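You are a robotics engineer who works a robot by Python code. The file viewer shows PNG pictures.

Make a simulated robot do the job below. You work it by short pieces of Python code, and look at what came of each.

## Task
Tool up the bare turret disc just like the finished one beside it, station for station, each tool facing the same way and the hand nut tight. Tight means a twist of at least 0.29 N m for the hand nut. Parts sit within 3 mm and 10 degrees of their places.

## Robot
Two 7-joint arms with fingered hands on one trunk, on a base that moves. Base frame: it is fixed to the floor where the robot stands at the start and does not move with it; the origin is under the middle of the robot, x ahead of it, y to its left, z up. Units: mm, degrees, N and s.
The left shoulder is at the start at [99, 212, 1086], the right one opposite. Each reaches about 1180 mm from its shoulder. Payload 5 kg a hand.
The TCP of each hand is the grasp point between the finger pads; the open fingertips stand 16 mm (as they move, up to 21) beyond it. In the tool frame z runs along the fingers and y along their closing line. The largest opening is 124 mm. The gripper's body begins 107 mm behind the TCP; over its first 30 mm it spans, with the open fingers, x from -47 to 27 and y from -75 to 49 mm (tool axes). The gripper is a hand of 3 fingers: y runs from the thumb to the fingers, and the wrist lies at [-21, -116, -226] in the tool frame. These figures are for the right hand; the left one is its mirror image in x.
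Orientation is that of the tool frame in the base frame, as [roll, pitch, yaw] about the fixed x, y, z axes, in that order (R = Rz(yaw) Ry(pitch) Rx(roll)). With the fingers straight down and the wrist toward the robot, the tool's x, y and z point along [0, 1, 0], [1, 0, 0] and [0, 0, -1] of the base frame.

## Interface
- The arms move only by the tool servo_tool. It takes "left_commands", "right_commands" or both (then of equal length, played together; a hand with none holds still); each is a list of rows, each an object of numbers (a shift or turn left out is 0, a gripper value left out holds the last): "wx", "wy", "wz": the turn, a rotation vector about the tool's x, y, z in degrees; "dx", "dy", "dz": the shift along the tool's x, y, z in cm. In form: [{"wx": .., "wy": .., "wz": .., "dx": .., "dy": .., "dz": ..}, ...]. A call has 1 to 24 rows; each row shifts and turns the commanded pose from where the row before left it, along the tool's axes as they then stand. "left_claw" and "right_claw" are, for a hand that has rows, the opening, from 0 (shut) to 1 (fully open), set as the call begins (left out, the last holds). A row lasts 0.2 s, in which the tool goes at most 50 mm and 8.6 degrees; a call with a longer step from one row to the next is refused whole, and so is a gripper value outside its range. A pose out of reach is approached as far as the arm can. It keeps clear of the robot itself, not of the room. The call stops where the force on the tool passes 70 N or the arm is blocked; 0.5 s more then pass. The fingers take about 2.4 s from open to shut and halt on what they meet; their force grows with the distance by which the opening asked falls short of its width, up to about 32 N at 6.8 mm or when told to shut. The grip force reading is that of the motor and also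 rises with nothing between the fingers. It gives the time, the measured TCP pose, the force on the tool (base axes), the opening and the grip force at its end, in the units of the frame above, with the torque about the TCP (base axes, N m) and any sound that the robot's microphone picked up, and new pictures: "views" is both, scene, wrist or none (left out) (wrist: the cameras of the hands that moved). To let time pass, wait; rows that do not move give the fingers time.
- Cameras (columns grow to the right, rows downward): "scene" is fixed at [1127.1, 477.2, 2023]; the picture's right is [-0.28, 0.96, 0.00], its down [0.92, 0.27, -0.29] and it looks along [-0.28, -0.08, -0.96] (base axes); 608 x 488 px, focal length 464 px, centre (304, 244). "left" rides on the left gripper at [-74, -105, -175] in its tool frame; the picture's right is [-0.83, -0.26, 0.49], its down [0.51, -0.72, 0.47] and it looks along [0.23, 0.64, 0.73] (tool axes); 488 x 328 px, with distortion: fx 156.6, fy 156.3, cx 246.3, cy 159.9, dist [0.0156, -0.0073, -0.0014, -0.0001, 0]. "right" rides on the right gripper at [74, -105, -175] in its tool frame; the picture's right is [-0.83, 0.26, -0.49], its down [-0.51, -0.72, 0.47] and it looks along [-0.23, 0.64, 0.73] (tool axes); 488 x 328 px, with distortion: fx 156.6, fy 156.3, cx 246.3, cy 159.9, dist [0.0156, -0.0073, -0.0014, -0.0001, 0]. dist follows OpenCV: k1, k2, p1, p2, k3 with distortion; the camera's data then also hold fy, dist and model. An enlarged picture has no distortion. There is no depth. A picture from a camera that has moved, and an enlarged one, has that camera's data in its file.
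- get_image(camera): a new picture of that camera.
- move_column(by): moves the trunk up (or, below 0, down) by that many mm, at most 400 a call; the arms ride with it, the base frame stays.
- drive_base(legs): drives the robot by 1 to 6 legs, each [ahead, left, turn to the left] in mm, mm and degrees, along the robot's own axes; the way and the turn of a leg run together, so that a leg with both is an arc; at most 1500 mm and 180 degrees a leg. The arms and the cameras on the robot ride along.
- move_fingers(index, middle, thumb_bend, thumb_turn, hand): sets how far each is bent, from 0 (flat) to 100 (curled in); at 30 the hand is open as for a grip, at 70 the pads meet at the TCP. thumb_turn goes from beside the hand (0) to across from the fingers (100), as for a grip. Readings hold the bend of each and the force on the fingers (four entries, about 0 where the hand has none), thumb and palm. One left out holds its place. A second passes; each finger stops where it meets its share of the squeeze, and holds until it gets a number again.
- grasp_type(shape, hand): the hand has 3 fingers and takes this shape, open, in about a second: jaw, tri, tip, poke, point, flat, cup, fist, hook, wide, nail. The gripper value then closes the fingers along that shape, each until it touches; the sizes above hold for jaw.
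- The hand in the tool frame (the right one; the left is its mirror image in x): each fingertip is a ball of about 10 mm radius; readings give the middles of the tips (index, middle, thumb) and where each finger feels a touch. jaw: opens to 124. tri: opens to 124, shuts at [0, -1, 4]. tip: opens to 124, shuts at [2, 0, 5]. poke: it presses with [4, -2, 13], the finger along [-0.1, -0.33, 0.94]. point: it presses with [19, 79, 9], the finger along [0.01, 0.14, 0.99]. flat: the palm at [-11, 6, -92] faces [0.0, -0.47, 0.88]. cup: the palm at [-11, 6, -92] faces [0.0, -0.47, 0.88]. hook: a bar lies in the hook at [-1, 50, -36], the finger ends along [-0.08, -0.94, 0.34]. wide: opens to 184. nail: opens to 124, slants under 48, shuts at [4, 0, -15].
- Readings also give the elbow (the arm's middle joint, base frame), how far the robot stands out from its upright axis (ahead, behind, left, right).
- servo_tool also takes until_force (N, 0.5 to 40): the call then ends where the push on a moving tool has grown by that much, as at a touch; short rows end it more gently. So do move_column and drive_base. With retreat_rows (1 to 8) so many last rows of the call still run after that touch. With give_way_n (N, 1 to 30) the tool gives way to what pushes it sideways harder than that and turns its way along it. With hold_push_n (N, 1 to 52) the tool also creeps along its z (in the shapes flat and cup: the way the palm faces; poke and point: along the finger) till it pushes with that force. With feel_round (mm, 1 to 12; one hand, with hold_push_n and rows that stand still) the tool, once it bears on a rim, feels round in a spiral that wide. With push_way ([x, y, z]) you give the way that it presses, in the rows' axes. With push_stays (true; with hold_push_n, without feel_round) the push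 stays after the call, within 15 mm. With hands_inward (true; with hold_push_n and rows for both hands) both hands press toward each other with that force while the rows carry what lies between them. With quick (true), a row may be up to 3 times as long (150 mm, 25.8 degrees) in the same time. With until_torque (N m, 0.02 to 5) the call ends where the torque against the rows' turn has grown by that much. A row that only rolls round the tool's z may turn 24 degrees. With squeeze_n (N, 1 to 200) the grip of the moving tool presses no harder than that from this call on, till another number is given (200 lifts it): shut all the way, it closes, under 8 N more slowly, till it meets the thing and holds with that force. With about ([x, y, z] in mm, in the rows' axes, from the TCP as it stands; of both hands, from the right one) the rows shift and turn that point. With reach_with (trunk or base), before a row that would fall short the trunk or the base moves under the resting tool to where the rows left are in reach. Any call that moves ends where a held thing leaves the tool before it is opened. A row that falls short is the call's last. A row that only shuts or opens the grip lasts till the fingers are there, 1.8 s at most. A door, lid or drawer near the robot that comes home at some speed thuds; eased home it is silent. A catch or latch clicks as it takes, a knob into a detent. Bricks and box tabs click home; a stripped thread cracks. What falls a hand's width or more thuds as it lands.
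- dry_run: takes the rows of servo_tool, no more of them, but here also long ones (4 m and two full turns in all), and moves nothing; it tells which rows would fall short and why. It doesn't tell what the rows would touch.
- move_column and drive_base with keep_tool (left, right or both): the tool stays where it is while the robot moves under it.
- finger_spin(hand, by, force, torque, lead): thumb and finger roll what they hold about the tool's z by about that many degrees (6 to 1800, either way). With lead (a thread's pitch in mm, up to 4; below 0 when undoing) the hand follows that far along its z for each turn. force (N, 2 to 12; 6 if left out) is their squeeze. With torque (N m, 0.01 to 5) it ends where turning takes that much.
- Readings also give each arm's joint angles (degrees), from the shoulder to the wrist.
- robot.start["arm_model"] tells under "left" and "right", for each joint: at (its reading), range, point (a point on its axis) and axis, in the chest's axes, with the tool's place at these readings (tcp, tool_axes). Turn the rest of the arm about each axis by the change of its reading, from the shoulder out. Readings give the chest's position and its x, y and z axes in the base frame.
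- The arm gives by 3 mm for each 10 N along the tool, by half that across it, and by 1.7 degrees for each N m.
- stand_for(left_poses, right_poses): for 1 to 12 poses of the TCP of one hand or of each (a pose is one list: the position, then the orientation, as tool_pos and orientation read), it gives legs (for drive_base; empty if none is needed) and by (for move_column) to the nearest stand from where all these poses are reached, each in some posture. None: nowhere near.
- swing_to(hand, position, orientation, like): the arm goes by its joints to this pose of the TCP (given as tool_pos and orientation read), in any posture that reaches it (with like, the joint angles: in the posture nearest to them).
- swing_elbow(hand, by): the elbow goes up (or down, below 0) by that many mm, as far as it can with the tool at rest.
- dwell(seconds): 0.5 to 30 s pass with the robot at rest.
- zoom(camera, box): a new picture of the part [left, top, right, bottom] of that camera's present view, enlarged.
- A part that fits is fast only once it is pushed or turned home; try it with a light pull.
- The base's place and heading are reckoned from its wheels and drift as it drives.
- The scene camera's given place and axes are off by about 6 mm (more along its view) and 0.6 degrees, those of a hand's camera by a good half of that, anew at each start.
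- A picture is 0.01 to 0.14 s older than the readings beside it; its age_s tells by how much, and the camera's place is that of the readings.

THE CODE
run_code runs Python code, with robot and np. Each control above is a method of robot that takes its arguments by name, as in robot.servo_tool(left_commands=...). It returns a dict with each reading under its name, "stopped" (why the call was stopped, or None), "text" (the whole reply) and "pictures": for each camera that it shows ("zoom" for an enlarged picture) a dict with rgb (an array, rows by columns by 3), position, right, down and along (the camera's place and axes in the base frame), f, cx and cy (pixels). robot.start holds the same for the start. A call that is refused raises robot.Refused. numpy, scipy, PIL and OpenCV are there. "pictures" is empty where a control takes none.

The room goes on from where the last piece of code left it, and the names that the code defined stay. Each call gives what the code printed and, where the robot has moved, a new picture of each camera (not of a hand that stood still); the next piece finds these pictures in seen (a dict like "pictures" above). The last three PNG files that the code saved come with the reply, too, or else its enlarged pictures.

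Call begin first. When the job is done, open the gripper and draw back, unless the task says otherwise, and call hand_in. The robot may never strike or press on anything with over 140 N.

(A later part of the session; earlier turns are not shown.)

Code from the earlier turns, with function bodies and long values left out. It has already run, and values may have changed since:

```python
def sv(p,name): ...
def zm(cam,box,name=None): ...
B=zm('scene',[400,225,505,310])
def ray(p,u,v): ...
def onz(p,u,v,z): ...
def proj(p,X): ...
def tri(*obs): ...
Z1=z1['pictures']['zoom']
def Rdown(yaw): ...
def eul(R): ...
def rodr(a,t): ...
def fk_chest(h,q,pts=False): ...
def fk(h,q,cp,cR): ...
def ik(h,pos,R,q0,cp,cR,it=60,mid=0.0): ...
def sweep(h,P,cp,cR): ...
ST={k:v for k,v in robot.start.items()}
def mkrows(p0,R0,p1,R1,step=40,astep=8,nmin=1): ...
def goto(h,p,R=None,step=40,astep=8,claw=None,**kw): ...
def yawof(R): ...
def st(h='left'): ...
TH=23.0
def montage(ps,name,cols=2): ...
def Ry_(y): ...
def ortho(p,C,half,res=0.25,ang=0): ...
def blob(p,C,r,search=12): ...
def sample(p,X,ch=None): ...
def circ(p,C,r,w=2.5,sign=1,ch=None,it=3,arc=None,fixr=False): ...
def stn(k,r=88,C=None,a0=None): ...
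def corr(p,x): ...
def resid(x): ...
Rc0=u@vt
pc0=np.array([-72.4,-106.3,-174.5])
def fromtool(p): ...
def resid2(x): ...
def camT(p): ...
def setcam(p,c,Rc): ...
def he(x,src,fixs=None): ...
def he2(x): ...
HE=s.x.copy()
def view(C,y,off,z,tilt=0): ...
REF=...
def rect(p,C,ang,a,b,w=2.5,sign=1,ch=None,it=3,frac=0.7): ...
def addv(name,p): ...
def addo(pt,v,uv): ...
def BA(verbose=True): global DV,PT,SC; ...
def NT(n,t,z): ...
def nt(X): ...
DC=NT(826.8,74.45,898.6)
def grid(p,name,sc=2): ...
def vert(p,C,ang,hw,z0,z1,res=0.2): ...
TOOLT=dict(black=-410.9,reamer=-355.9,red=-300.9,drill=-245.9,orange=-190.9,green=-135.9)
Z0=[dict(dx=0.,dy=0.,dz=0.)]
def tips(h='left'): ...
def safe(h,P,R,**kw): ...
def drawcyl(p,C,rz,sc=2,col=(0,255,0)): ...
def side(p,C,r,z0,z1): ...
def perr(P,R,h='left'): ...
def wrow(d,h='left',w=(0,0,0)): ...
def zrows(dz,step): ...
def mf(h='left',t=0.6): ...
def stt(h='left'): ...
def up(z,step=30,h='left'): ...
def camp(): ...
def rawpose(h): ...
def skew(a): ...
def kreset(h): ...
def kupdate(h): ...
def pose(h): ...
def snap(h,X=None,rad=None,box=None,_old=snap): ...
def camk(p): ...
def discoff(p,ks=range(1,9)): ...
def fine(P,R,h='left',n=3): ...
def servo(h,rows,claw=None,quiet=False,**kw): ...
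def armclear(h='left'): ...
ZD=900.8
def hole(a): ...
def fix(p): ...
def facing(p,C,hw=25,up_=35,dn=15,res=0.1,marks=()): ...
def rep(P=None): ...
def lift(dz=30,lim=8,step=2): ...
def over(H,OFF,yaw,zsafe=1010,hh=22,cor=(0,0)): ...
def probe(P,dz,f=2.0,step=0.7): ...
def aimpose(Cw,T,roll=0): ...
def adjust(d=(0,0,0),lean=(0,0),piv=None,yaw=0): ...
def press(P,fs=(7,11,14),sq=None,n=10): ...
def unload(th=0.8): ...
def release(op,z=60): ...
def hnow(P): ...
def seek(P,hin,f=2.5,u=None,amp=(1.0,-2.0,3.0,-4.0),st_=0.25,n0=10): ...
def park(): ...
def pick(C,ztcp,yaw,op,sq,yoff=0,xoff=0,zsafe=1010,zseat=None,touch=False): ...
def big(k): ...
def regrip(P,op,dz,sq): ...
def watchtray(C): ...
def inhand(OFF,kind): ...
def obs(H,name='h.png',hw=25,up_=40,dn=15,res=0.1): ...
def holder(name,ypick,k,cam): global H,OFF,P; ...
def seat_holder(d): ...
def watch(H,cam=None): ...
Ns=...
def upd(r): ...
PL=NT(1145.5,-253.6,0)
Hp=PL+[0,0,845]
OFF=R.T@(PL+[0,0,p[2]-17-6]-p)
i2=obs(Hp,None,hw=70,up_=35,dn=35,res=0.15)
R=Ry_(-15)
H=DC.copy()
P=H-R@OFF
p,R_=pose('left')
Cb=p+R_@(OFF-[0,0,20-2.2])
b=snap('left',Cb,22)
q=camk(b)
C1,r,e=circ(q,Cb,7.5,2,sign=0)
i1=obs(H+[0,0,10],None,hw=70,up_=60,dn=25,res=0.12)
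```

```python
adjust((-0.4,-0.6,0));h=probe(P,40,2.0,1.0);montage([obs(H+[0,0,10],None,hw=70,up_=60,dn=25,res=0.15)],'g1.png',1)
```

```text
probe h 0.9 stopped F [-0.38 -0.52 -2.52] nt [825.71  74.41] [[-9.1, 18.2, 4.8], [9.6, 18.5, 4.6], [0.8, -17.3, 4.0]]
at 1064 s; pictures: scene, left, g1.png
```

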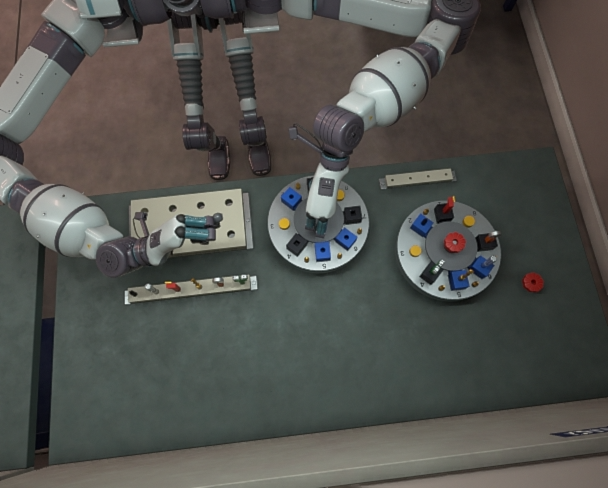

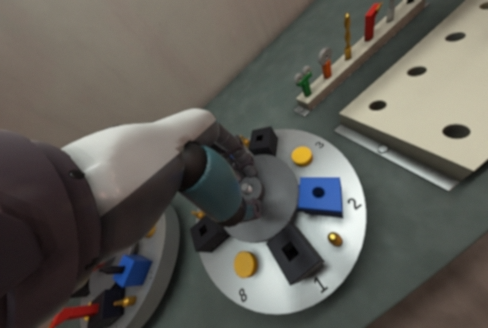

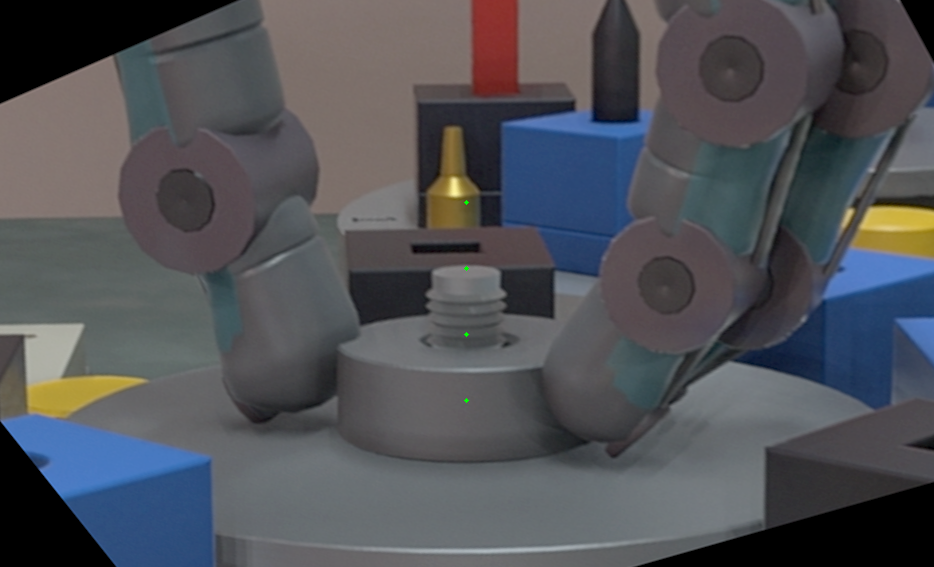

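```python
press(P,(6,),None);release(0.42);up(1080);i1=obs(H+[0,0,10],None,hw=75,up_=50,dn=35,res=0.15)
qn=fix(Ns);NU=onz(qn,294,240,858);print(nt(NU))
R=Ry_(30)
for yy in (20,35,50):
    p0,R0=pose('left');print(yy,robot.dry_run(left_commands=mkrows(p0,R0,NU*[1,1,0]+[0,0,1080],Ry_(yy),100,20)+zrows(-220,55))['text'][:250])
ok=safe('left',NU*[1,1,0]-R[:,1]*110+R[:,0]*50+[0,0,1080],R);st();print(armclear());mf()
b=snap('left',NU,40);montage([i1,b],'g2.png')
```

```text
h 0.6 nt [825.71  74.41] F [0.   0.03 2.68] M [0.02 0.11 0.01] [[-8.6, 18.1, 3.7], [11.1, 18.9, 3.9], [-0.7, -20.8, 5.7]] [5.0, 7.0, 0.1, 0.0, 14.2, 0.0] None
[1040.94  605.54  858.  ]
20 left hand would fall short: row 6, 7 (row 6: the arm is stretched; short by 11.0 mm and 1.0 degrees; another posture of the arm reaches the last pose; with reach_with the robot looks for a place from which the rows are in reach)
left fingertips at th
35 every row is in reach
left fingertips at the last pose, as now bent (base frame): [[752.0, 987.0, 857.0], [731.0, 1001.0, 857.0], [703.0, 932.0, 858.0]]
50 every row is in reach
left fingertips at the last pose, as now bent (base frame): [[745.0, 994.0, 857.0], [721.0, 1002.0, 857.0], [712.0, 928.0, 858.0]]
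left pos [ 615.55  907.83 1082.22] yaw 52.8 z [-0.006, 0.003, -1.0] F [0.1, 0.5, 1.8] M [-0.08, 0.1, -0.02] open 52.5 gf 0.1 q [136.0, 70.8, -74.1, 61.6, 68.3, -78.8, 17.9] elb [207.0, 576.5, 1132.2] t 1076.5
333
at 1077 s; pictures: scene, left, g2.png
```

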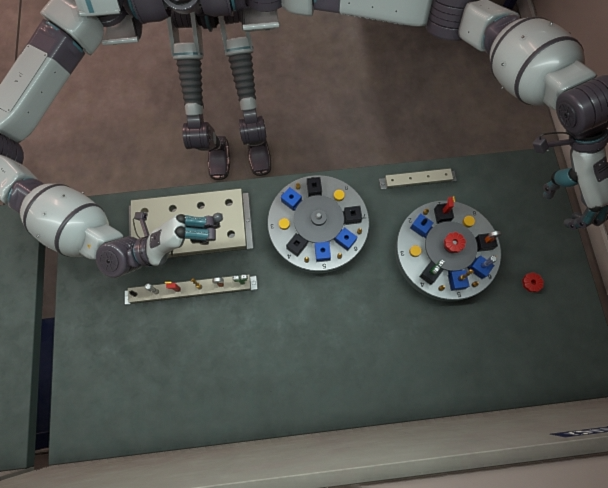

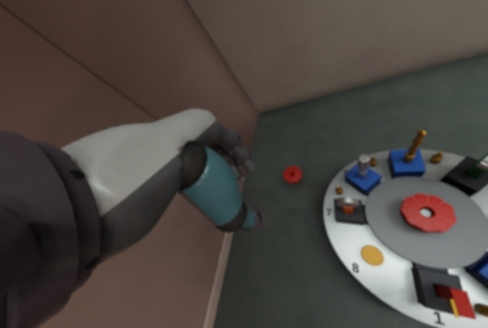

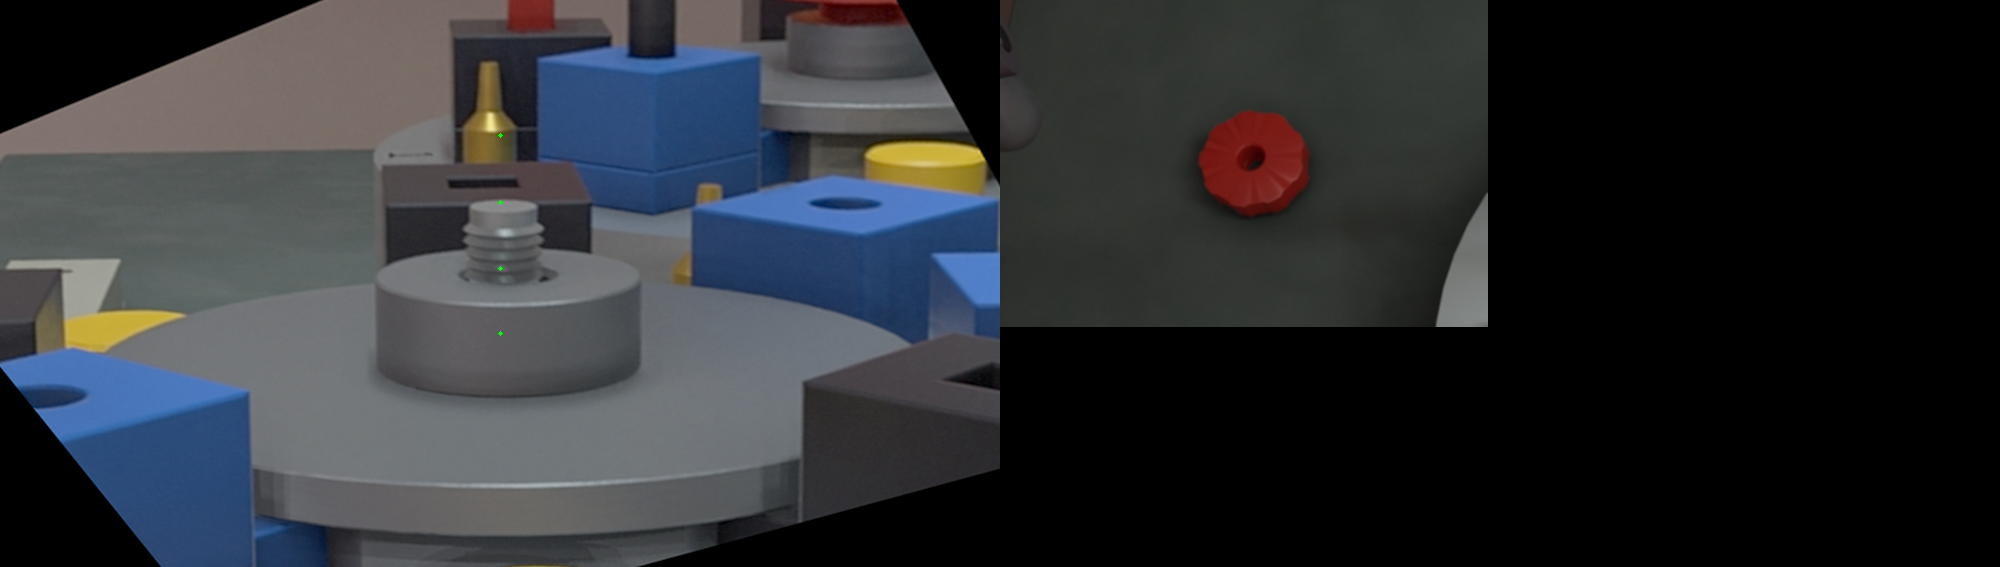

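```python
q=camk(b);X=NU.copy()
for i in range(3):
    C1,r1,e1=circ(q,X,6.5,2.5,sign=1,ch=[1,0,0]);Cs,r,e=circ(qn,X,6.5,2,sign=1,ch=[1,0,0]);X,ee=tri((q,*proj(q,C1)),(qn,*proj(qn,Cs)))
print('nut top',nt(X),ee,r1,e1,r,e);NU=X
print('by clicks',nt(tri((q,251,156),(qn,294,240))[0]))
print('outer',circ(qn,X-[0,0,2],25,3,sign=-1,ch=[1,-1,0])[1])
w=dict(robot.get_image(camera='left')['pictures']['left']);w.update(cam='left',kf=pose('left'),tool=rawpose('left'));qw=camk(w)
print('reamer',nt(tri((qw,363,159),(fix(B),541,192),(fix(REF[0]),71,71))[0]),'drill',nt(tri((qw,423,133),(fix(B),414,264),(fix(REF[0]),119,6))[0]))
RN=tri((fix(Z1),305,233),(fix(REF[0]),189,116),(fix(REF[8]),702-488,441-327))[0];print('ref nut top',nt(RN))
montage([obs(RN-[0,0,20],None,hw=40,up_=35,dn=35,res=0.12)],'g3.png',1)
```

```text
nut top [1041.58  604.98  860.17] [0.8, 0.8] 6.490330058132195 0.12487722537905821 6.543622396945516 0.0920912553756561
by clicks [1041.66  604.44  861.62]
outer 24.856952122923857
reamer [998.98 456.45 998.11] drill [1024.18  394.19 1011.45]
ref nut top [937.88 393.19 953.41]
at 1077 s; pictures: g3.png
```

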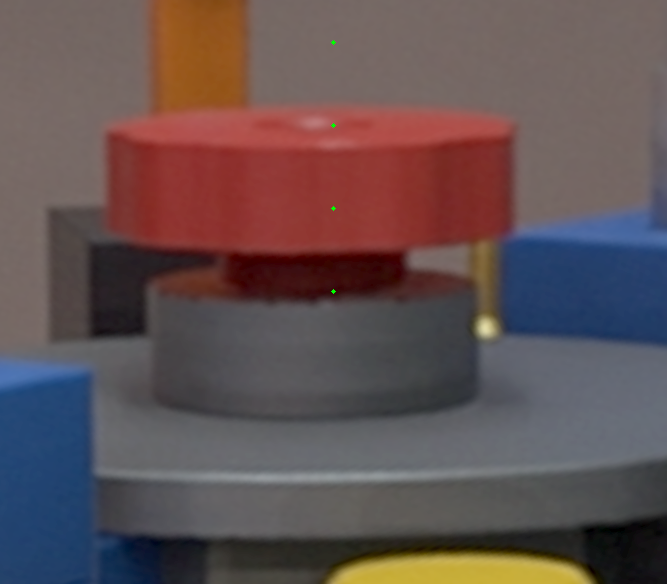

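```python
def armclear(h='left'):
    e=np.array(ST[h+'_elbow']);p,R=rawpose(h);w=p+R@np.array([21,-116,-226.]);c=p+R@np.array([-74,-105,-175.])
    S=e+np.linspace(0,1,30)[:,None]*(w-e);out=[1e9,1e9]
    for k,top in ((1,988),(2,972),(4,993),(5,1014),(6,1001),(7,992)):
        X=stn(k,88,NT(937.5,393.3,0),207);X[2]=top;out=[min(out[0],np.linalg.norm(S-X,axis=1).min()),min(out[1],np.linalg.norm(c-X))]
    return [round(o) for o in out]
NU=NT(1041.6,605.6,857);R=Ry_(58);P=NU-R[:,1]*0.7;P[2]=858
ok=safe('left',P+[0,0,220],R,claw=0.56);p0,R0=pose('left');print(robot.dry_run(left_commands=zrows(-224,28))['text'][:200])
for z in (140,90,60):
    goto('left',P+[0,0,z],R,step=15,until_force=5);print(armclear(),nt(np.array(ST['left_elbow'])))
fine(P+[0,0,50],R,n=3);b=snap('left',NU,35);q=camk(b);C1,r,e=circ(q,NU,6.5,2.5,sign=1,ch=[1,0,0]);print(nt(C1),r,e)
Cs,r,e=circ(qn,NU,6.5,2,sign=1,ch=[1,0,0]);print(nt(Cs),nt(tri((q,*proj(q,C1)),(qn,*proj(qn,Cs)))[0]))
```

```text
every row is in reach
left fingertips at the last pose, as now bent (base frame): [[744.0, 1002.0, 848.0], [718.0, 1006.0, 848.0], [717.0, 917.0, 849.0]]
[216, 178] [ 555.55  354.95 1133.2 ]
[176, 135] [ 552.82  361.32 1107.8 ]
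[149, 108] [ 547.17  368.72 1091.3 ]
[1042.17  605.2   857.  ] 6.423648330317653 0.0385117991791919
[1041.01  605.82  857.  ] [1042.03  602.2   863.03]
at 1089 s; pictures: scene, left, 1435_zoom.png
```

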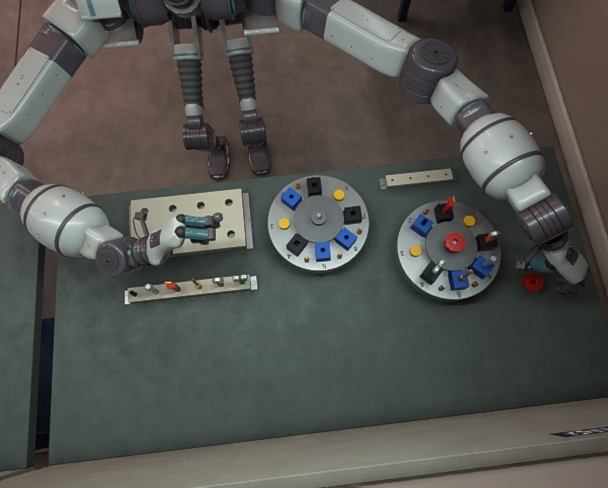

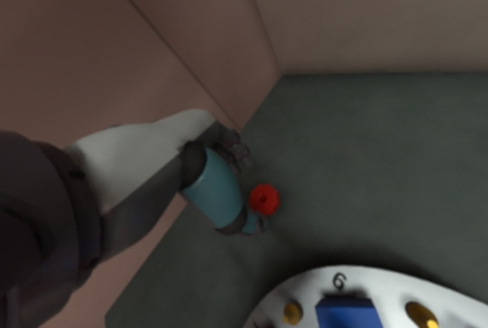

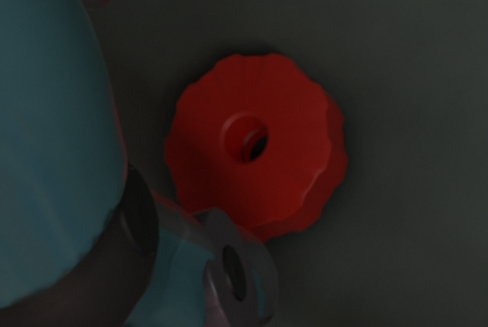

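```python
r=upd(robot.swing_elbow(hand='left',by=70));print(r['stopped'],armclear(),nt(np.array(ST['left_elbow'])));kreset('left')
NU=NT(1041.9,605.3,857);P=NU-R[:,1]*0.7;P[2]=858
fine(P+[0,0,45],R,n=4)
for z in (25,8):
    r=goto('left',P+[0,0,z],R,step=5,until_force=3);print(armclear(),nt(np.array(ST['left_elbow'])))
if not r['stopped']:
    fine(P+[0,0,5],R,n=3);probe(P,10,2.5,0.5);servo('left',zrows(0.8,1))
    servo('left',Z0*8,0.0,squeeze_n=6);servo('left',Z0*5);rep(P);tips();print(armclear())
    b=snap('left',NU,35)
```

```text
None [146, 98] [ 551.14  358.88 1155.2 ]
[122, 81] [ 549.81  360.1  1143.2 ]
[108, 70] [ 553.72  357.79 1136.7 ]
probe h -1.6 stopped F [-0.01 -0.1   0.73] nt [1041.03  604.53] None
h -1.7 nt [1041.11  604.5 ] F [-0.17  0.3   0.21] M [-0.02 -0.02 -0.01] [[-9.4, 22.3, 6.3], [10.5, 23.1, 4.9], [0.5, -25.2, 4.1]] [3.0, 3.6, 0.1, 0.0, 6.4, 0.0] None
tri open 42.4 gf 5.9 tips [[-11.4, 29.0, 4.8], [12.2, 30.5, 4.5], [-0.5, -33.8, 3.5]] bend [58.0, 57.0, 55.0, 100.0] ff [3.0, 3.6, 0.1, 0.0, 6.4, 0.0]
[97, 64]
at 1107 s; pictures: scene, left, 1453_zoom.png
```

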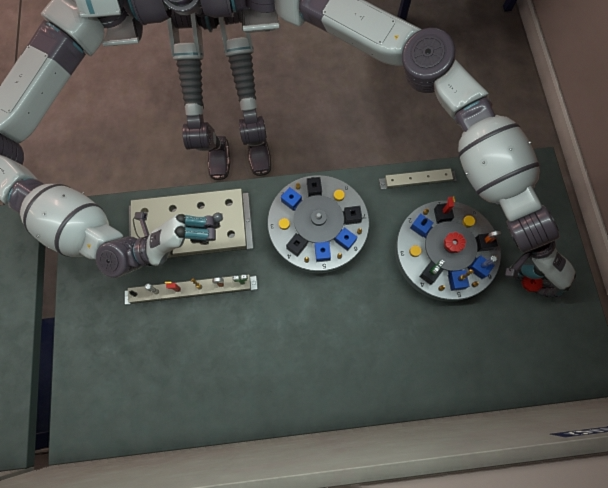

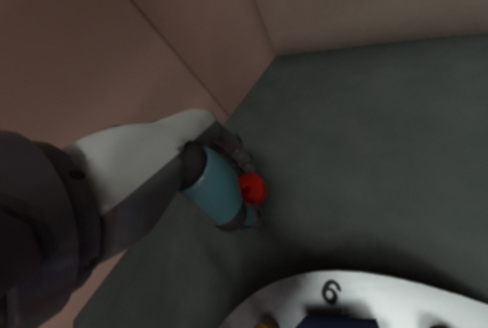

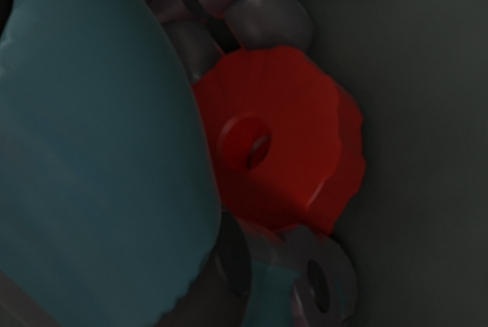

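```python
servo('left',Z0*6,0.0,squeeze_n=12);OFF=np.array([0.2,-0.7,17.8])
servo('left',zrows(20,3));print(ST.get('left_touch'),ST['left_finger forces'])
p,R=pose('left');goto('left',[p[0],p[1],1090],R,step=20)
H=DC.copy();H[2]=ZD+14+20   # top of the boss
ok=safe('left',[H[0],H[1],1090],Ry_(58),step=25);print(ST.get('left_touch'))
R=Ry_(0);P=H-R@OFF
safe('left',P+[0,0,70],R,step=20);goto('left',P+[0,0,30],R,step=10);fine(P+[0,0,17],R,n=5);mf(t=1)
i1=obs(H,None,hw=45,up_=50,dn=20)
p,R_=pose('left');Cb=p+R_@(OFF-[0,0,19.5-2.2]);b=snap('left',Cb,28);q=camk(b)
C1,r,e=circ(q,Cb,6.5,2.5,sign=1,ch=[1,0,0]);print('bore',nt(C1-Cb),r,e,nt(C1));montage([i1,b],'g4.png')
```

```text
[[-9.3, 21.8, 5.1], [8.9, 22.6, 4.6], [-0.3, -25.0, 4.1]] [5.2, 6.2, 0.1, 0.1, 11.1, 0.1]
[[-9.9, 22.0, 4.6], [9.0, 22.2, 5.4], [-0.4, -24.9, 4.6]]
bore [-1.1   0.31  0.  ] 6.42632735289233 0.020075034672830228 [825.65  74.85 968.97]
at 1125 s; pictures: scene, left, g4.png
```

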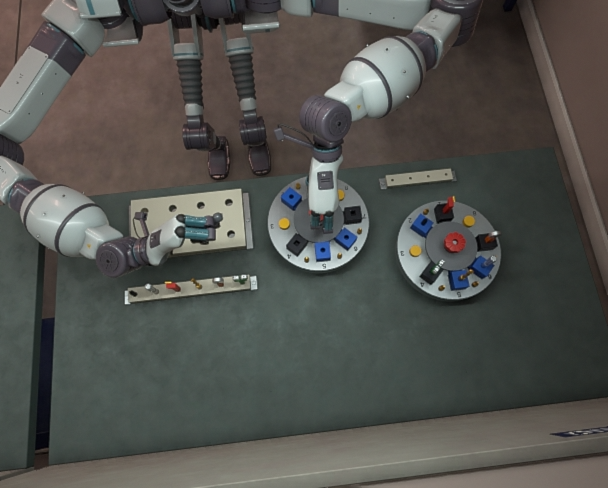

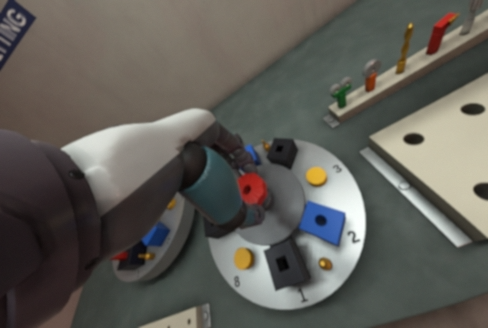

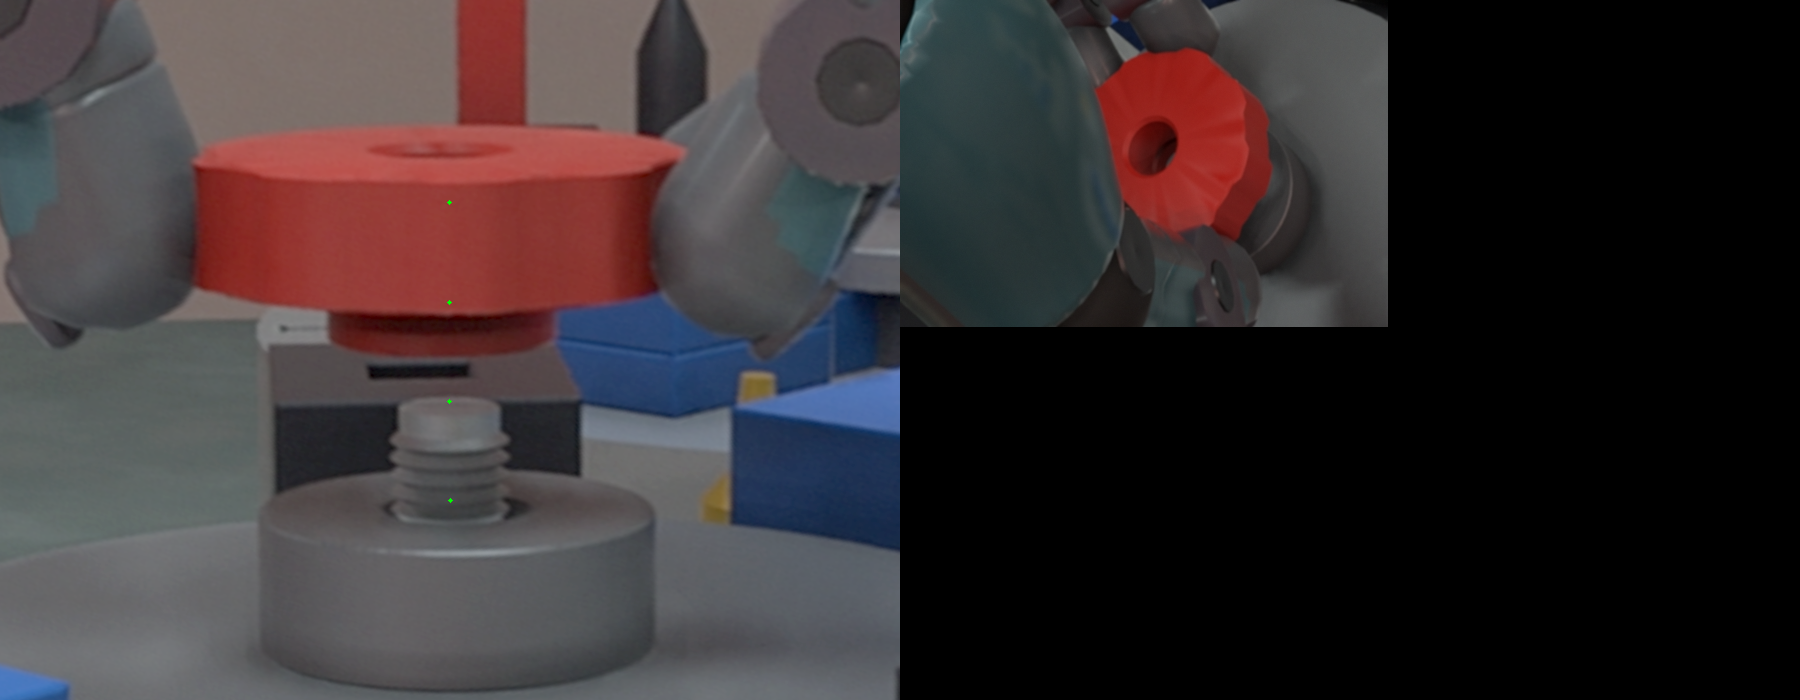

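```python
watch(H,NT(810,-390,1020));adjust((0.8,-0.2,0));h=probe(P,14,2.0,0.6);servo('left',Z0*8,hold_push_n=3);rep(P);obs(H,'g5.png',hw=45,up_=40,dn=20)
```

```text
probe h 5.7 stopped F [ 0.07 -1.21 -2.33] nt [828.3   73.99] [[-8.3, 21.8, 4.0], [8.6, 21.9, 5.2], [-0.7, -26.7, 4.3]]
h 5.4 nt [828.3   73.99] F [-0.03  0.    2.4 ] M [0.01 0.07 0.07] [[-8.4, 21.0, 3.8], [9.0, 21.9, 5.1], [0.4, -26.3, 3.7]] [5.8, 7.8, 0.0, 0.1, 12.4, 0.0] None
at 1135 s; pictures: scene, right, left, g5.png
```

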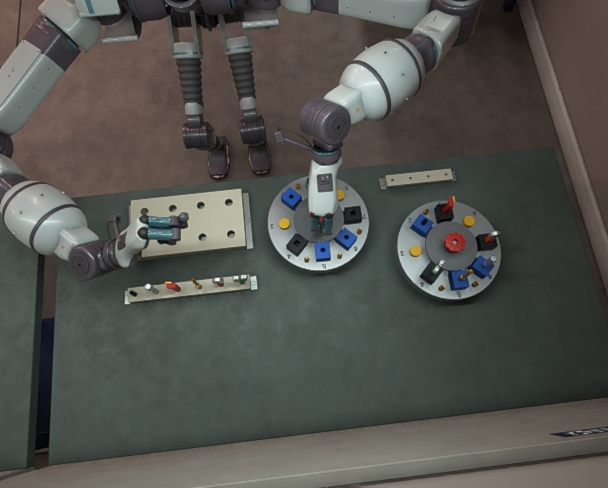

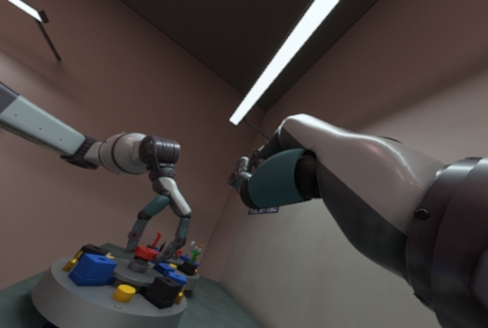

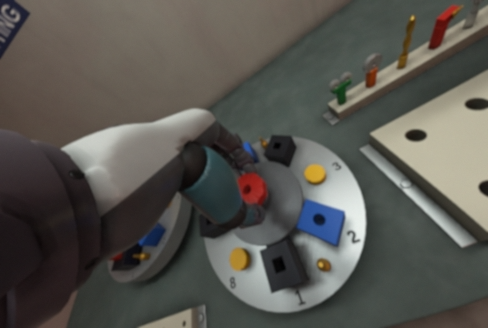

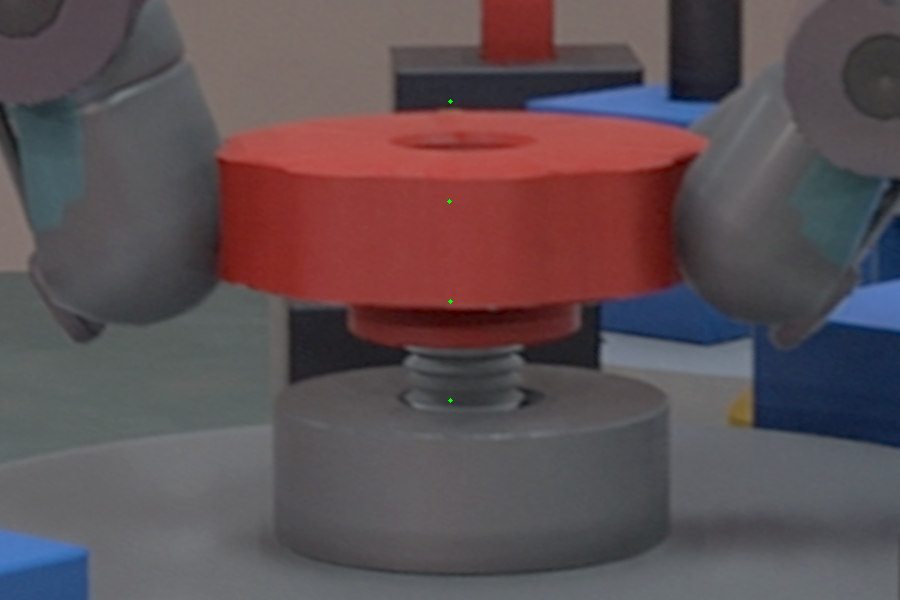

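```python
AX=[-0.2,-0.9,0.]
def turn(deg,f=3,tq=0.2,st_=8):
    n=int(np.ceil(abs(deg)/st_));kw=dict(about=AX,until_torque=tq)
    if f: kw['hold_push_n']=f
    r=servo('left',[dict(wz=deg/n)]*n,**kw)
    F=nt(mf());p,R=rawpose('left')
    print('yaw %.0f h %.1f'%((yawof(R)-TH+270)%360-270,p[2]-P[2]),'F',F,'M',nt(np.array(ST['left_moment'])),'nt',nt(p)[:2],'ff',ST['left_finger forces'])
    if np.hypot(*F[:2])>1.2 and not r['stopped']: servo('left',[wrow(NT(*np.clip(F[:2]*0.3,-1,1),0))])
    return r
r=turn(-50)
for i in range(4):
    r=turn(56)
    if r['stopped']:break
obs(H,'g6.png',hw=45,up_=40,dn=20)
```

```text
STOPPED: stopped in row 4 (left hand): the torque grew by the amount asked; the commanded pose is now the measured one
yaw 13 h 5.2 F [-0.11  1.51  0.13] M [-0.02 -0.01 -0.25] nt [827.61  74.01] ff [6.4, 5.8, 0.0, 0.1, 12.3, 0.0]
yaw -43 h 5.3 F [-0.44  2.5   1.44] M [-0.03  0.04  0.02] nt [829.65  73.69] ff [6.0, 5.2, 0.1, 0.0, 12.6, 0.0]
yaw -99 h 4.5 F [-2.04  0.67  2.03] M [0.05 0.02 0.02] nt [827.52  72.53] ff [7.2, 5.7, 0.1, 0.1, 11.8, 0.0]
yaw -155 h 4.9 F [1.13 1.3  3.31] M [-0.01  0.01  0.07] nt [825.04  73.58] ff [5.8, 5.1, 0.0, 0.1, 12.0, 0.0]
yaw -211 h 4.1 F [0.91 0.51 0.38] M [0.01 0.06 0.07] nt [827.04  75.23] ff [5.5, 5.9, 0.0, 0.0, 12.0, 0.0]
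at 1148 s; pictures: scene, left, g6.png
```

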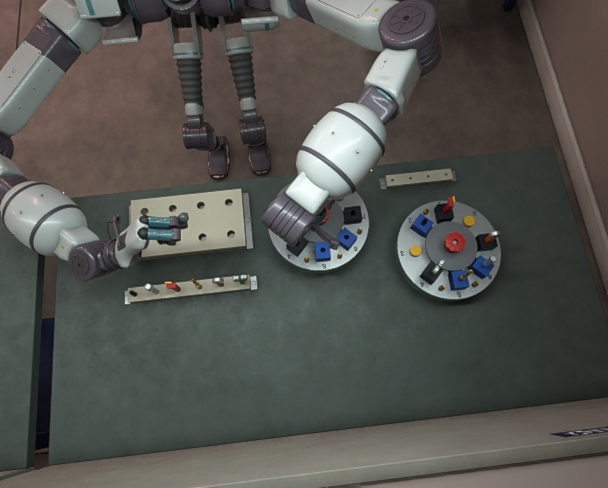

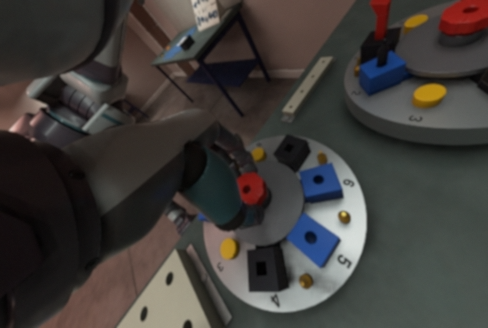

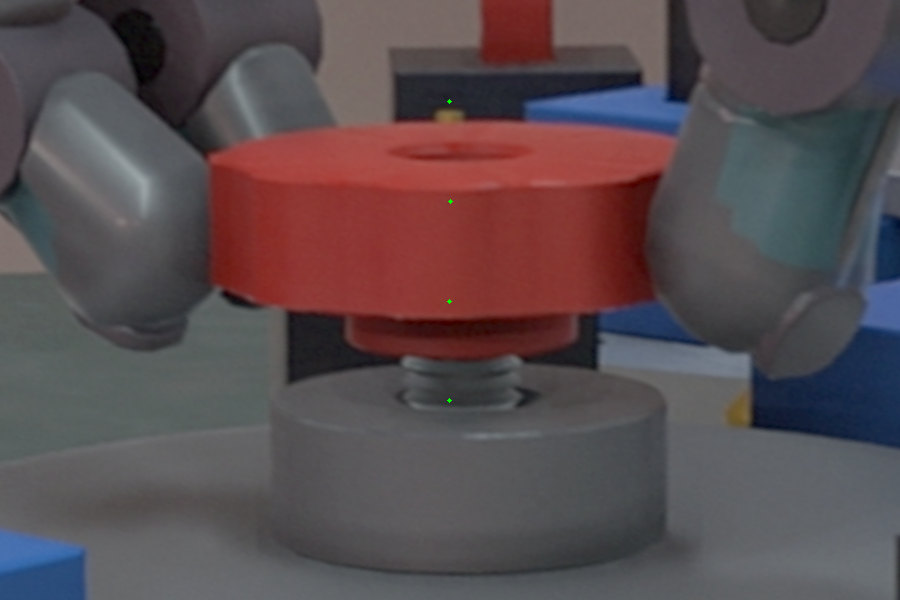

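```python
TURNED=224
def rewind(to=50):
    unload();servo('left',Z0*3,0.54);servo('left',zrows(22,8));p,R=pose('left');y=(yawof(R)-TH+270)%360-270
    hh=5.4-TURNED/360*1.75
    for yy in np.linspace(y,to,4)[1:]:
        R=Ry_(yy);goto('left',H-R@np.array([-0.2,-0.9,17.8])+NT(0.3,-0.5,hh+22),R,astep=8)
    Pn=H-R@np.array([-0.2,-0.9,17.8])+NT(0.3,-0.5,max(hh,-0.5))
    r=goto('left',Pn+[0,0,3],R,step=5,until_force=3)
    if r['stopped']: raise Exception('touch')
    fine(Pn,R,n=3);servo('left',Z0*6,0.0,squeeze_n=13);servo('left',Z0*4);rep(P)
def stroke(tq=0.2):
    global TURNED
    for i in range(5):
        y0=yawof(rawpose('left')[1]);r=turn(50,f=2,tq=tq);TURNED+=(y0-yawof(rawpose('left')[1])+90)%360-90
        if r['stopped']:return True
for k in range(3):
    rewind();s_=stroke();print('turned',TURNED)
    if s_:break
obs(H,'g7.png',hw=45,up_=40,dn=20)
```

```text
h 4.2 nt [827.6   74.63] F [-0.22  0.89  0.14] M [0.02 0.06 0.03] [[-10.4, 21.8, 5.5], [8.9, 23.4, 5.4], [1.7, -25.5, 3.8]] [5.9, 7.0, 0.0, 0.1, 12.4, 0.0] None
yaw 0 h 4.5 F [0.17 0.81 2.55] M [ 0.   -0.02  0.01] nt [827.05  73.71] ff [6.3, 7.6, 0.0, 0.1, 12.9, 0.0]
yaw -50 h 4.6 F [-0.61  0.05  0.43] M [ 0.01 -0.01  0.04] nt [826.94  73.21] ff [5.5, 6.9, 0.1, 0.0, 12.7, 0.0]
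yaw -100 h 2.4 F [0.16 0.67 2.12] M [-0.05  0.01  0.06] nt [827.66  73.88] ff [6.0, 8.1, 0.0, 0.1, 13.4, 0.0]
yaw -150 h 3.7 F [0.84 3.03 1.23] M [-0.02  0.01  0.08] nt [826.47  72.86] ff [5.8, 6.6, 0.0, 0.0, 14.0, 0.0]
yaw -200 h 3.5 F [ 0.68 -0.63  0.73] M [-0.04  0.02  0.06] nt [826.8   75.44] ff [5.0, 7.2, 0.0, 0.0, 12.9, 0.0]
turned 473.89965093450405
h 3.0 nt [827.38  75.15] F [-0.54 -1.13 -0.09] M [-0.   -0.01  0.  ] [[-10.1, 22.9, 4.8], [9.0, 22.2, 5.1], [-0.4, -26.1, 2.5]] [6.3, 4.8, 0.0, 0.0, 12.7, 0.0] None
yaw 0 h 1.5 F [0.45 0.48 2.28] M [ 0.01 -0.01 -0.01] nt [828.05  74.8 ] ff [7.3, 6.0, 0.0, 0.0, 12.7, 0.0]
yaw -50 h 1.8 F [ 1.   -0.49  0.45] M [-0.04 -0.05  0.03] nt [827.08  75.32] ff [7.4, 6.1, 0.0, 0.0, 12.5, 0.1]
yaw -100 h 1.0 F [ 0.36 -0.27  2.29] M [ 0.01 -0.    0.02] nt [827.51  73.51] ff [7.0, 6.2, 0.1, 0.0, 12.8, 0.0]
yaw -150 h 1.8 F [-0.02 -0.13  0.39] M [ 0.02 -0.04  0.07] nt [826.33  73.03] ff [7.3, 5.9, 0.1, 0.0, 12.8, 0.0]
yaw -200 h 1.5 F [ 0.5  -0.68  1.32] M [0.03 0.02 0.06] nt [827.41  74.31] ff [7.0, 6.0, 0.0, 0.0, 12.9, 0.0]
turned 723.900349068686
h 0.4 nt [827.59  74.66] F [0.12 0.36 0.15] M [0.02 0.02 0.03] [[-9.9, 23.2, 5.1], [10.2, 21.6, 5.0], [-0.3, -24.0, 3.7]] [7.1, 5.9, 0.0, 0.0, 12.7, 0.0] None
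yaw -0 h -0.1 F [0.94 3.61 2.19] M [ 0.05 -0.04  0.07] nt [827.08  73.8 ] ff [6.4, 7.6, 0.0, 0.0, 12.9, 0.0]
yaw -50 h 0.4 F [0.34 2.17 2.8 ] M [0.03 0.05 0.03] nt [827.96  74.84] ff [6.8, 6.3, 0.0, 0.0, 13.9, 0.0]
yaw -100 h 0.3 F [ 1.02 -0.19  0.36] M [-0.03  0.    0.01] nt [827.67  74.42] ff [6.9, 6.9, 0.0, 0.1, 13.1, 0.0]
yaw -150 h 0.9 F [ 4.04 -0.25  1.19] M [ 0.01 -0.04  0.01] nt [826.97  73.52] ff [6.1, 6.0, 0.0, 0.1, 14.4, 0.0]
yaw -200 h -0.8 F [ 0.31 -4.27  0.19] M [-0.05 -0.02  0.02] nt [827.34  74.67] ff [5.6, 7.3, 0.0, 0.1, 13.8, 0.0]
turned 974.1003490686859
at 1241 s; pictures: scene, left, g7.png
```

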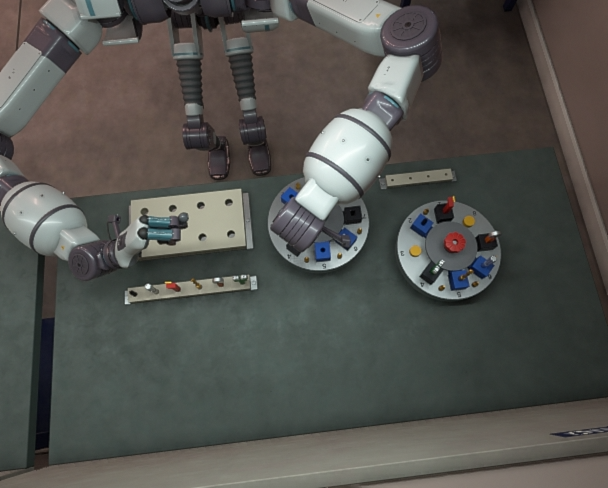

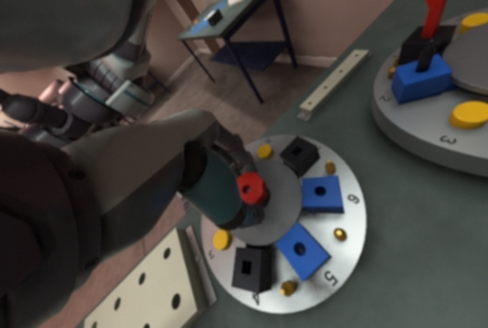

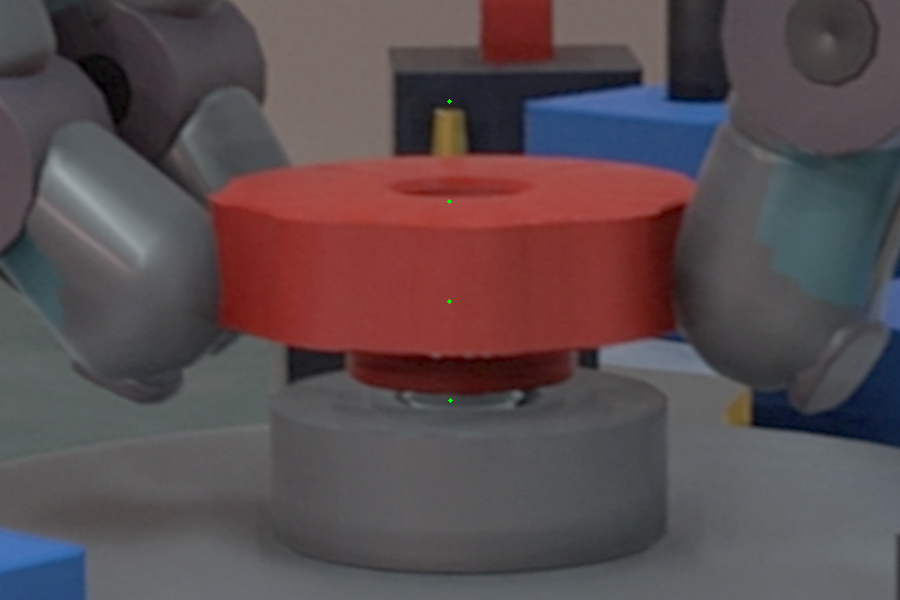

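```python
for k in range(3):
    rewind();s_=stroke();print('turned',TURNED)
    if s_:break
obs(H,'g8.png',hw=45,up_=40,dn=20)
```

```text
h -0.9 nt [827.29  74.37] F [0.28 0.9  0.1 ] M [0.   0.01 0.  ] [[-9.2, 23.0, 4.7], [10.6, 23.4, 4.5], [-0.2, -24.1, 2.5]] [6.0, 6.3, 0.0, 0.0, 11.7, 0.1] None
yaw 0 h -0.8 F [0.03 2.1  2.9 ] M [ 0.   -0.02  0.02] nt [827.83  74.02] ff [5.1, 6.3, 0.0, 0.0, 13.2, 0.0]
yaw -50 h -1.1 F [-1.31  0.89  2.35] M [-0.01 -0.02  0.02] nt [827.79  73.93] ff [5.5, 6.0, 0.0, 0.1, 13.0, 0.0]
yaw -100 h -1.7 F [-0.41  1.05  2.04] M [ 0.01 -0.03  0.03] nt [826.22  74.06] ff [5.6, 7.1, 0.1, 0.0, 13.3, 0.1]
yaw -150 h -1.0 F [1.39 3.68 1.2 ] M [ 0.01 -0.01  0.04] nt [824.76  72.94] ff [5.8, 5.6, 0.1, 0.0, 14.0, 0.0]
yaw -199 h -2.3 F [1.26 0.74 1.1 ] M [-0.   -0.03  0.04] nt [827.58  75.22] ff [6.0, 6.9, 0.0, 0.1, 12.6, 0.0]
turned 1223.4996509323773
h -0.3 nt [827.52  74.96] F [-0.05  0.51 -0.12] M [-0.   -0.03 -0.01] [[-10.1, 21.3, 4.5], [9.8, 22.3, 4.8], [-0.9, -25.7, 3.6]] [6.1, 7.0, 0.1, 0.0, 12.5, 0.1] None
yaw 0 h -0.8 F [0.97 0.74 1.44] M [ 0.03 -0.01  0.  ] nt [828.05  75.56] ff [6.5, 7.3, 0.1, 0.1, 12.7, 0.0]
yaw -50 h -0.9 F [-1.29 -0.    2.19] M [-0.02 -0.    0.05] nt [827.97  73.32] ff [6.0, 7.1, 0.0, 0.1, 12.9, 0.0]
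yaw -100 h -1.8 F [ 0.57 -0.02  2.59] M [-0.03 -0.01  0.01] nt [827.39  74.  ] ff [6.3, 6.7, 0.0, 0.1, 12.5, 0.0]
yaw -150 h -3.1 F [1.42 0.61 2.64] M [-0.02  0.03  0.05] nt [826.32  73.8 ] ff [5.9, 6.9, 0.0, 0.0, 13.2, 0.0]
yaw -200 h -3.1 F [ 0.38 -0.34  0.82] M [-0.01  0.08  0.1 ] nt [826.24  74.37] ff [6.2, 7.1, 0.1, 0.0, 12.6, 0.0]
turned 1473.4996509323776
h -0.9 nt [827.32  74.73] F [ 0.5   0.68 -0.09] M [ 0.    0.   -0.03] [[-10.2, 22.3, 4.5], [10.2, 22.5, 3.9], [-1.0, -25.8, 4.0]] [6.4, 6.6, 0.0, 0.1, 11.9, 0.0] None
STOPPED: stopped in row 4 (left hand): the torque grew by the amount asked; the commanded pose is now the measured one
yaw 26 h -1.0 F [1.15 1.01 0.76] M [-0.    0.07  0.11] nt [827.63  75.09] ff [6.5, 7.8, 0.0, 0.0, 12.3, 0.0]
turned 1497.6994764025537
at 1326 s; pictures: scene, left, g8.png
```

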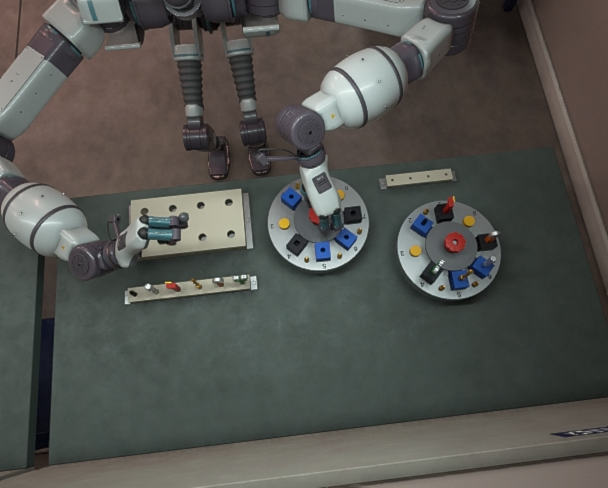

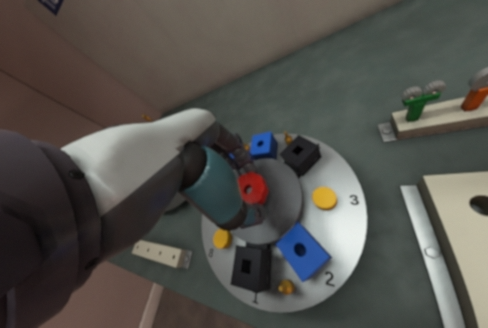

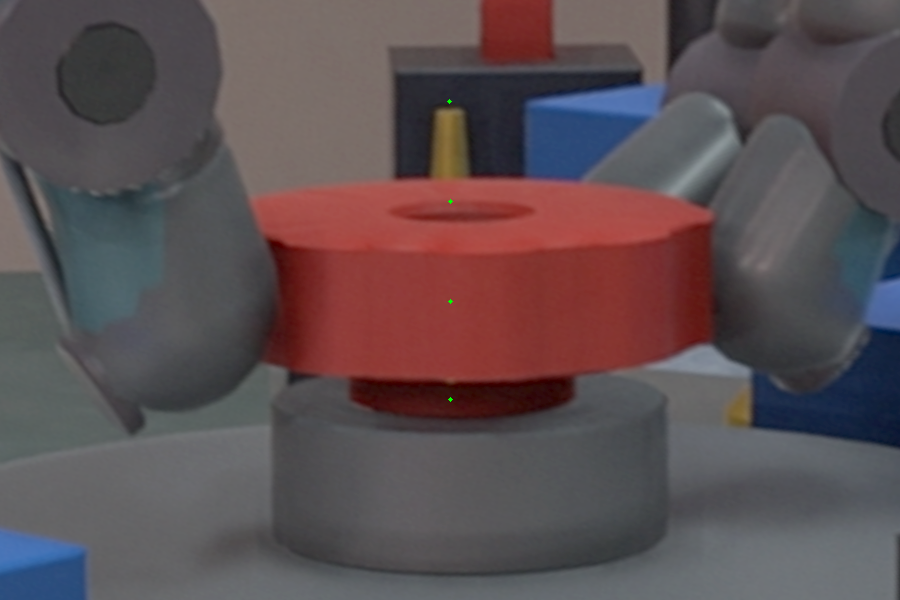

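```python
def mz(n=4):
    v=[]
    for i in range(n):
        upd(robot.dwell(seconds=0.5));v.append(ST['left_moment'][2])
    return np.mean(v)
servo('left',Z0*6,0.0,squeeze_n=22);print(ST['left_finger forces'],mz())
for i in range(20):
    r=servo('left',[dict(wz=1.0)]*3,about=AX,until_torque=0.3);m=mz()
    print('yaw %.1f Mz %.3f'%(yawof(rawpose('left')[1])-TH,m),ST.get('left_touch'),nt(np.array(ST['left_mean force'])))
    if m>0.47 or r.get('heard'):break
obs(H,'g9.png',hw=45,up_=40,dn=20)
```

```text
[10.8, 11.9, 0.0, 0.1, 20.4, 0.1] 0.1375
yaw 23.2 Mz 0.253 [[-10.6, 22.8, 4.8], [9.8, 21.7, 5.7], [-0.4, -25.2, 3.7]] [ 0.44 -0.04  2.66]
yaw 20.2 Mz 0.212 [[-11.3, 21.8, 4.5], [10.0, 21.6, 4.7], [-0.5, -24.4, 3.4]] [-0.04  0.68  0.01]
yaw 17.4 Mz 0.280 [[-11.2, 21.9, 5.6], [9.4, 22.3, 5.2], [0.0, -25.1, 2.3]] [ 0.35  2.76 -0.27]
yaw 14.3 Mz 0.318 [[-11.0, 21.6, 5.2], [10.3, 21.2, 4.7], [-1.0, -24.9, 2.4]] [0.15 2.26 0.64]
yaw 11.4 Mz 0.343 [[-10.4, 22.3, 4.1], [10.3, 21.7, 4.9], [-0.4, -25.6, 2.7]] [0.32 3.03 0.12]
yaw 8.6 Mz 0.362 [[-10.4, 21.1, 5.1], [9.9, 21.3, 5.5], [0.4, -25.4, 3.1]] [ 0.21 -0.38  0.44]
yaw 5.4 Mz 0.395 [[-10.2, 22.6, 4.6], [10.1, 22.0, 5.3], [-0.4, -25.4, 3.1]] [0.03 0.35 0.18]
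yaw 2.4 Mz 0.415 [[-10.6, 22.5, 5.0], [9.9, 22.0, 4.8], [0.2, -24.9, 2.9]] [-0.11 -0.47 -0.15]
yaw -0.4 Mz 0.440 [[-10.7, 21.6, 5.0], [10.1, 22.0, 4.6], [0.1, -25.1, 2.9]] [ 0.01 -0.39 -0.01]
yaw -3.4 Mz 0.470 [[-11.1, 22.2, 4.8], [9.4, 22.3, 4.8], [0.7, -24.3, 2.9]] [-0.23  2.    0.01]
yaw -6.7 Mz 0.520 [[-11.2, 22.1, 4.6], [8.2, 21.5, 4.8], [-0.1, -25.3, 2.9]] [-0.28  3.44 -0.01]
at 1362 s; pictures: scene, left, g9.png
```

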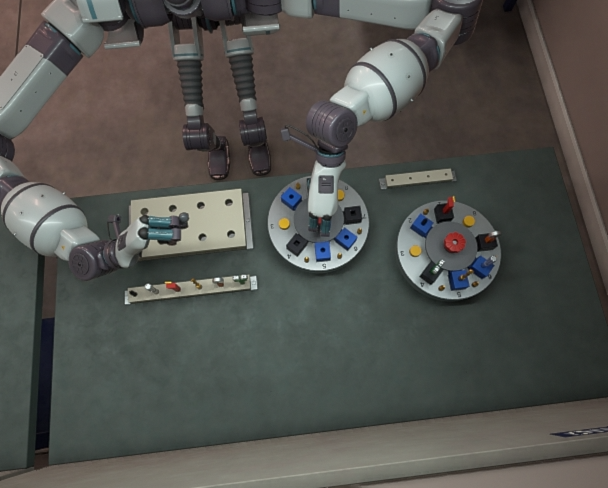

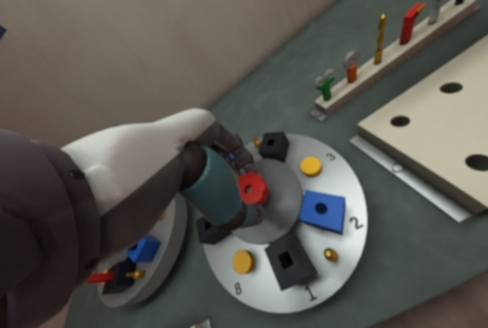

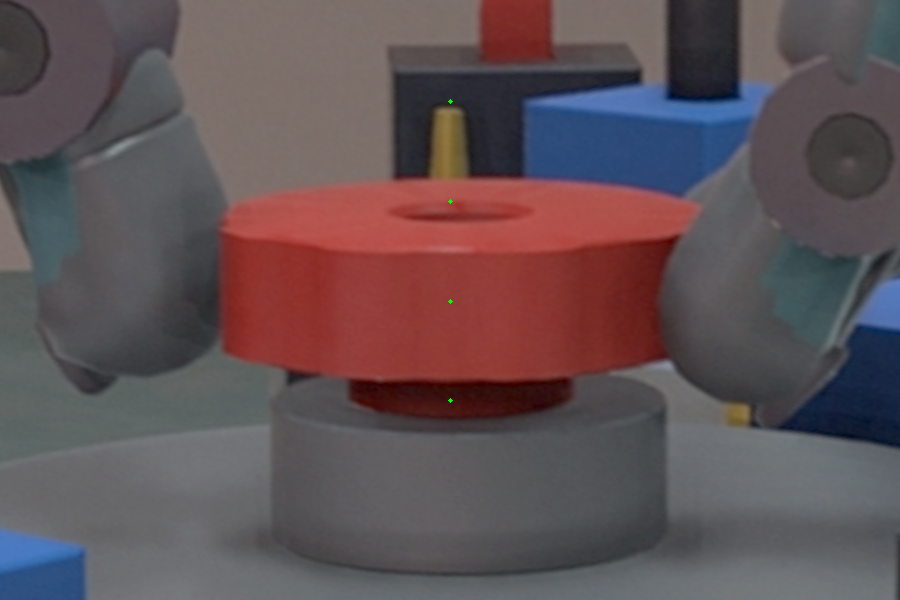

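```python
servo('left',[dict(wz=-0.7)]*2,about=AX);print(mz(2));release(0.56);up(1080);print(park())
TOP=[]
def camabove(X,yaw,z):
    R=Ry_(yaw);P=np.array(X)-R@(pc0+Rc0@HE[:3]);P[2]=z;return safe('left',P,R)
for n in ('green','orange'):
    X=NT(955.8,TOOLT[n],915)
    if camabove(X,0,990):
        mf();p=snap('left',X,22);im,g=ortho(camk(p),X,28,0.1,TH);TOP.append((255*(im/255.)**0.7).astype(np.uint8))
montage(TOP,'t1.png')
```

```text
0.36
True
at 1377 s; pictures: scene, right, left, t1.png
```

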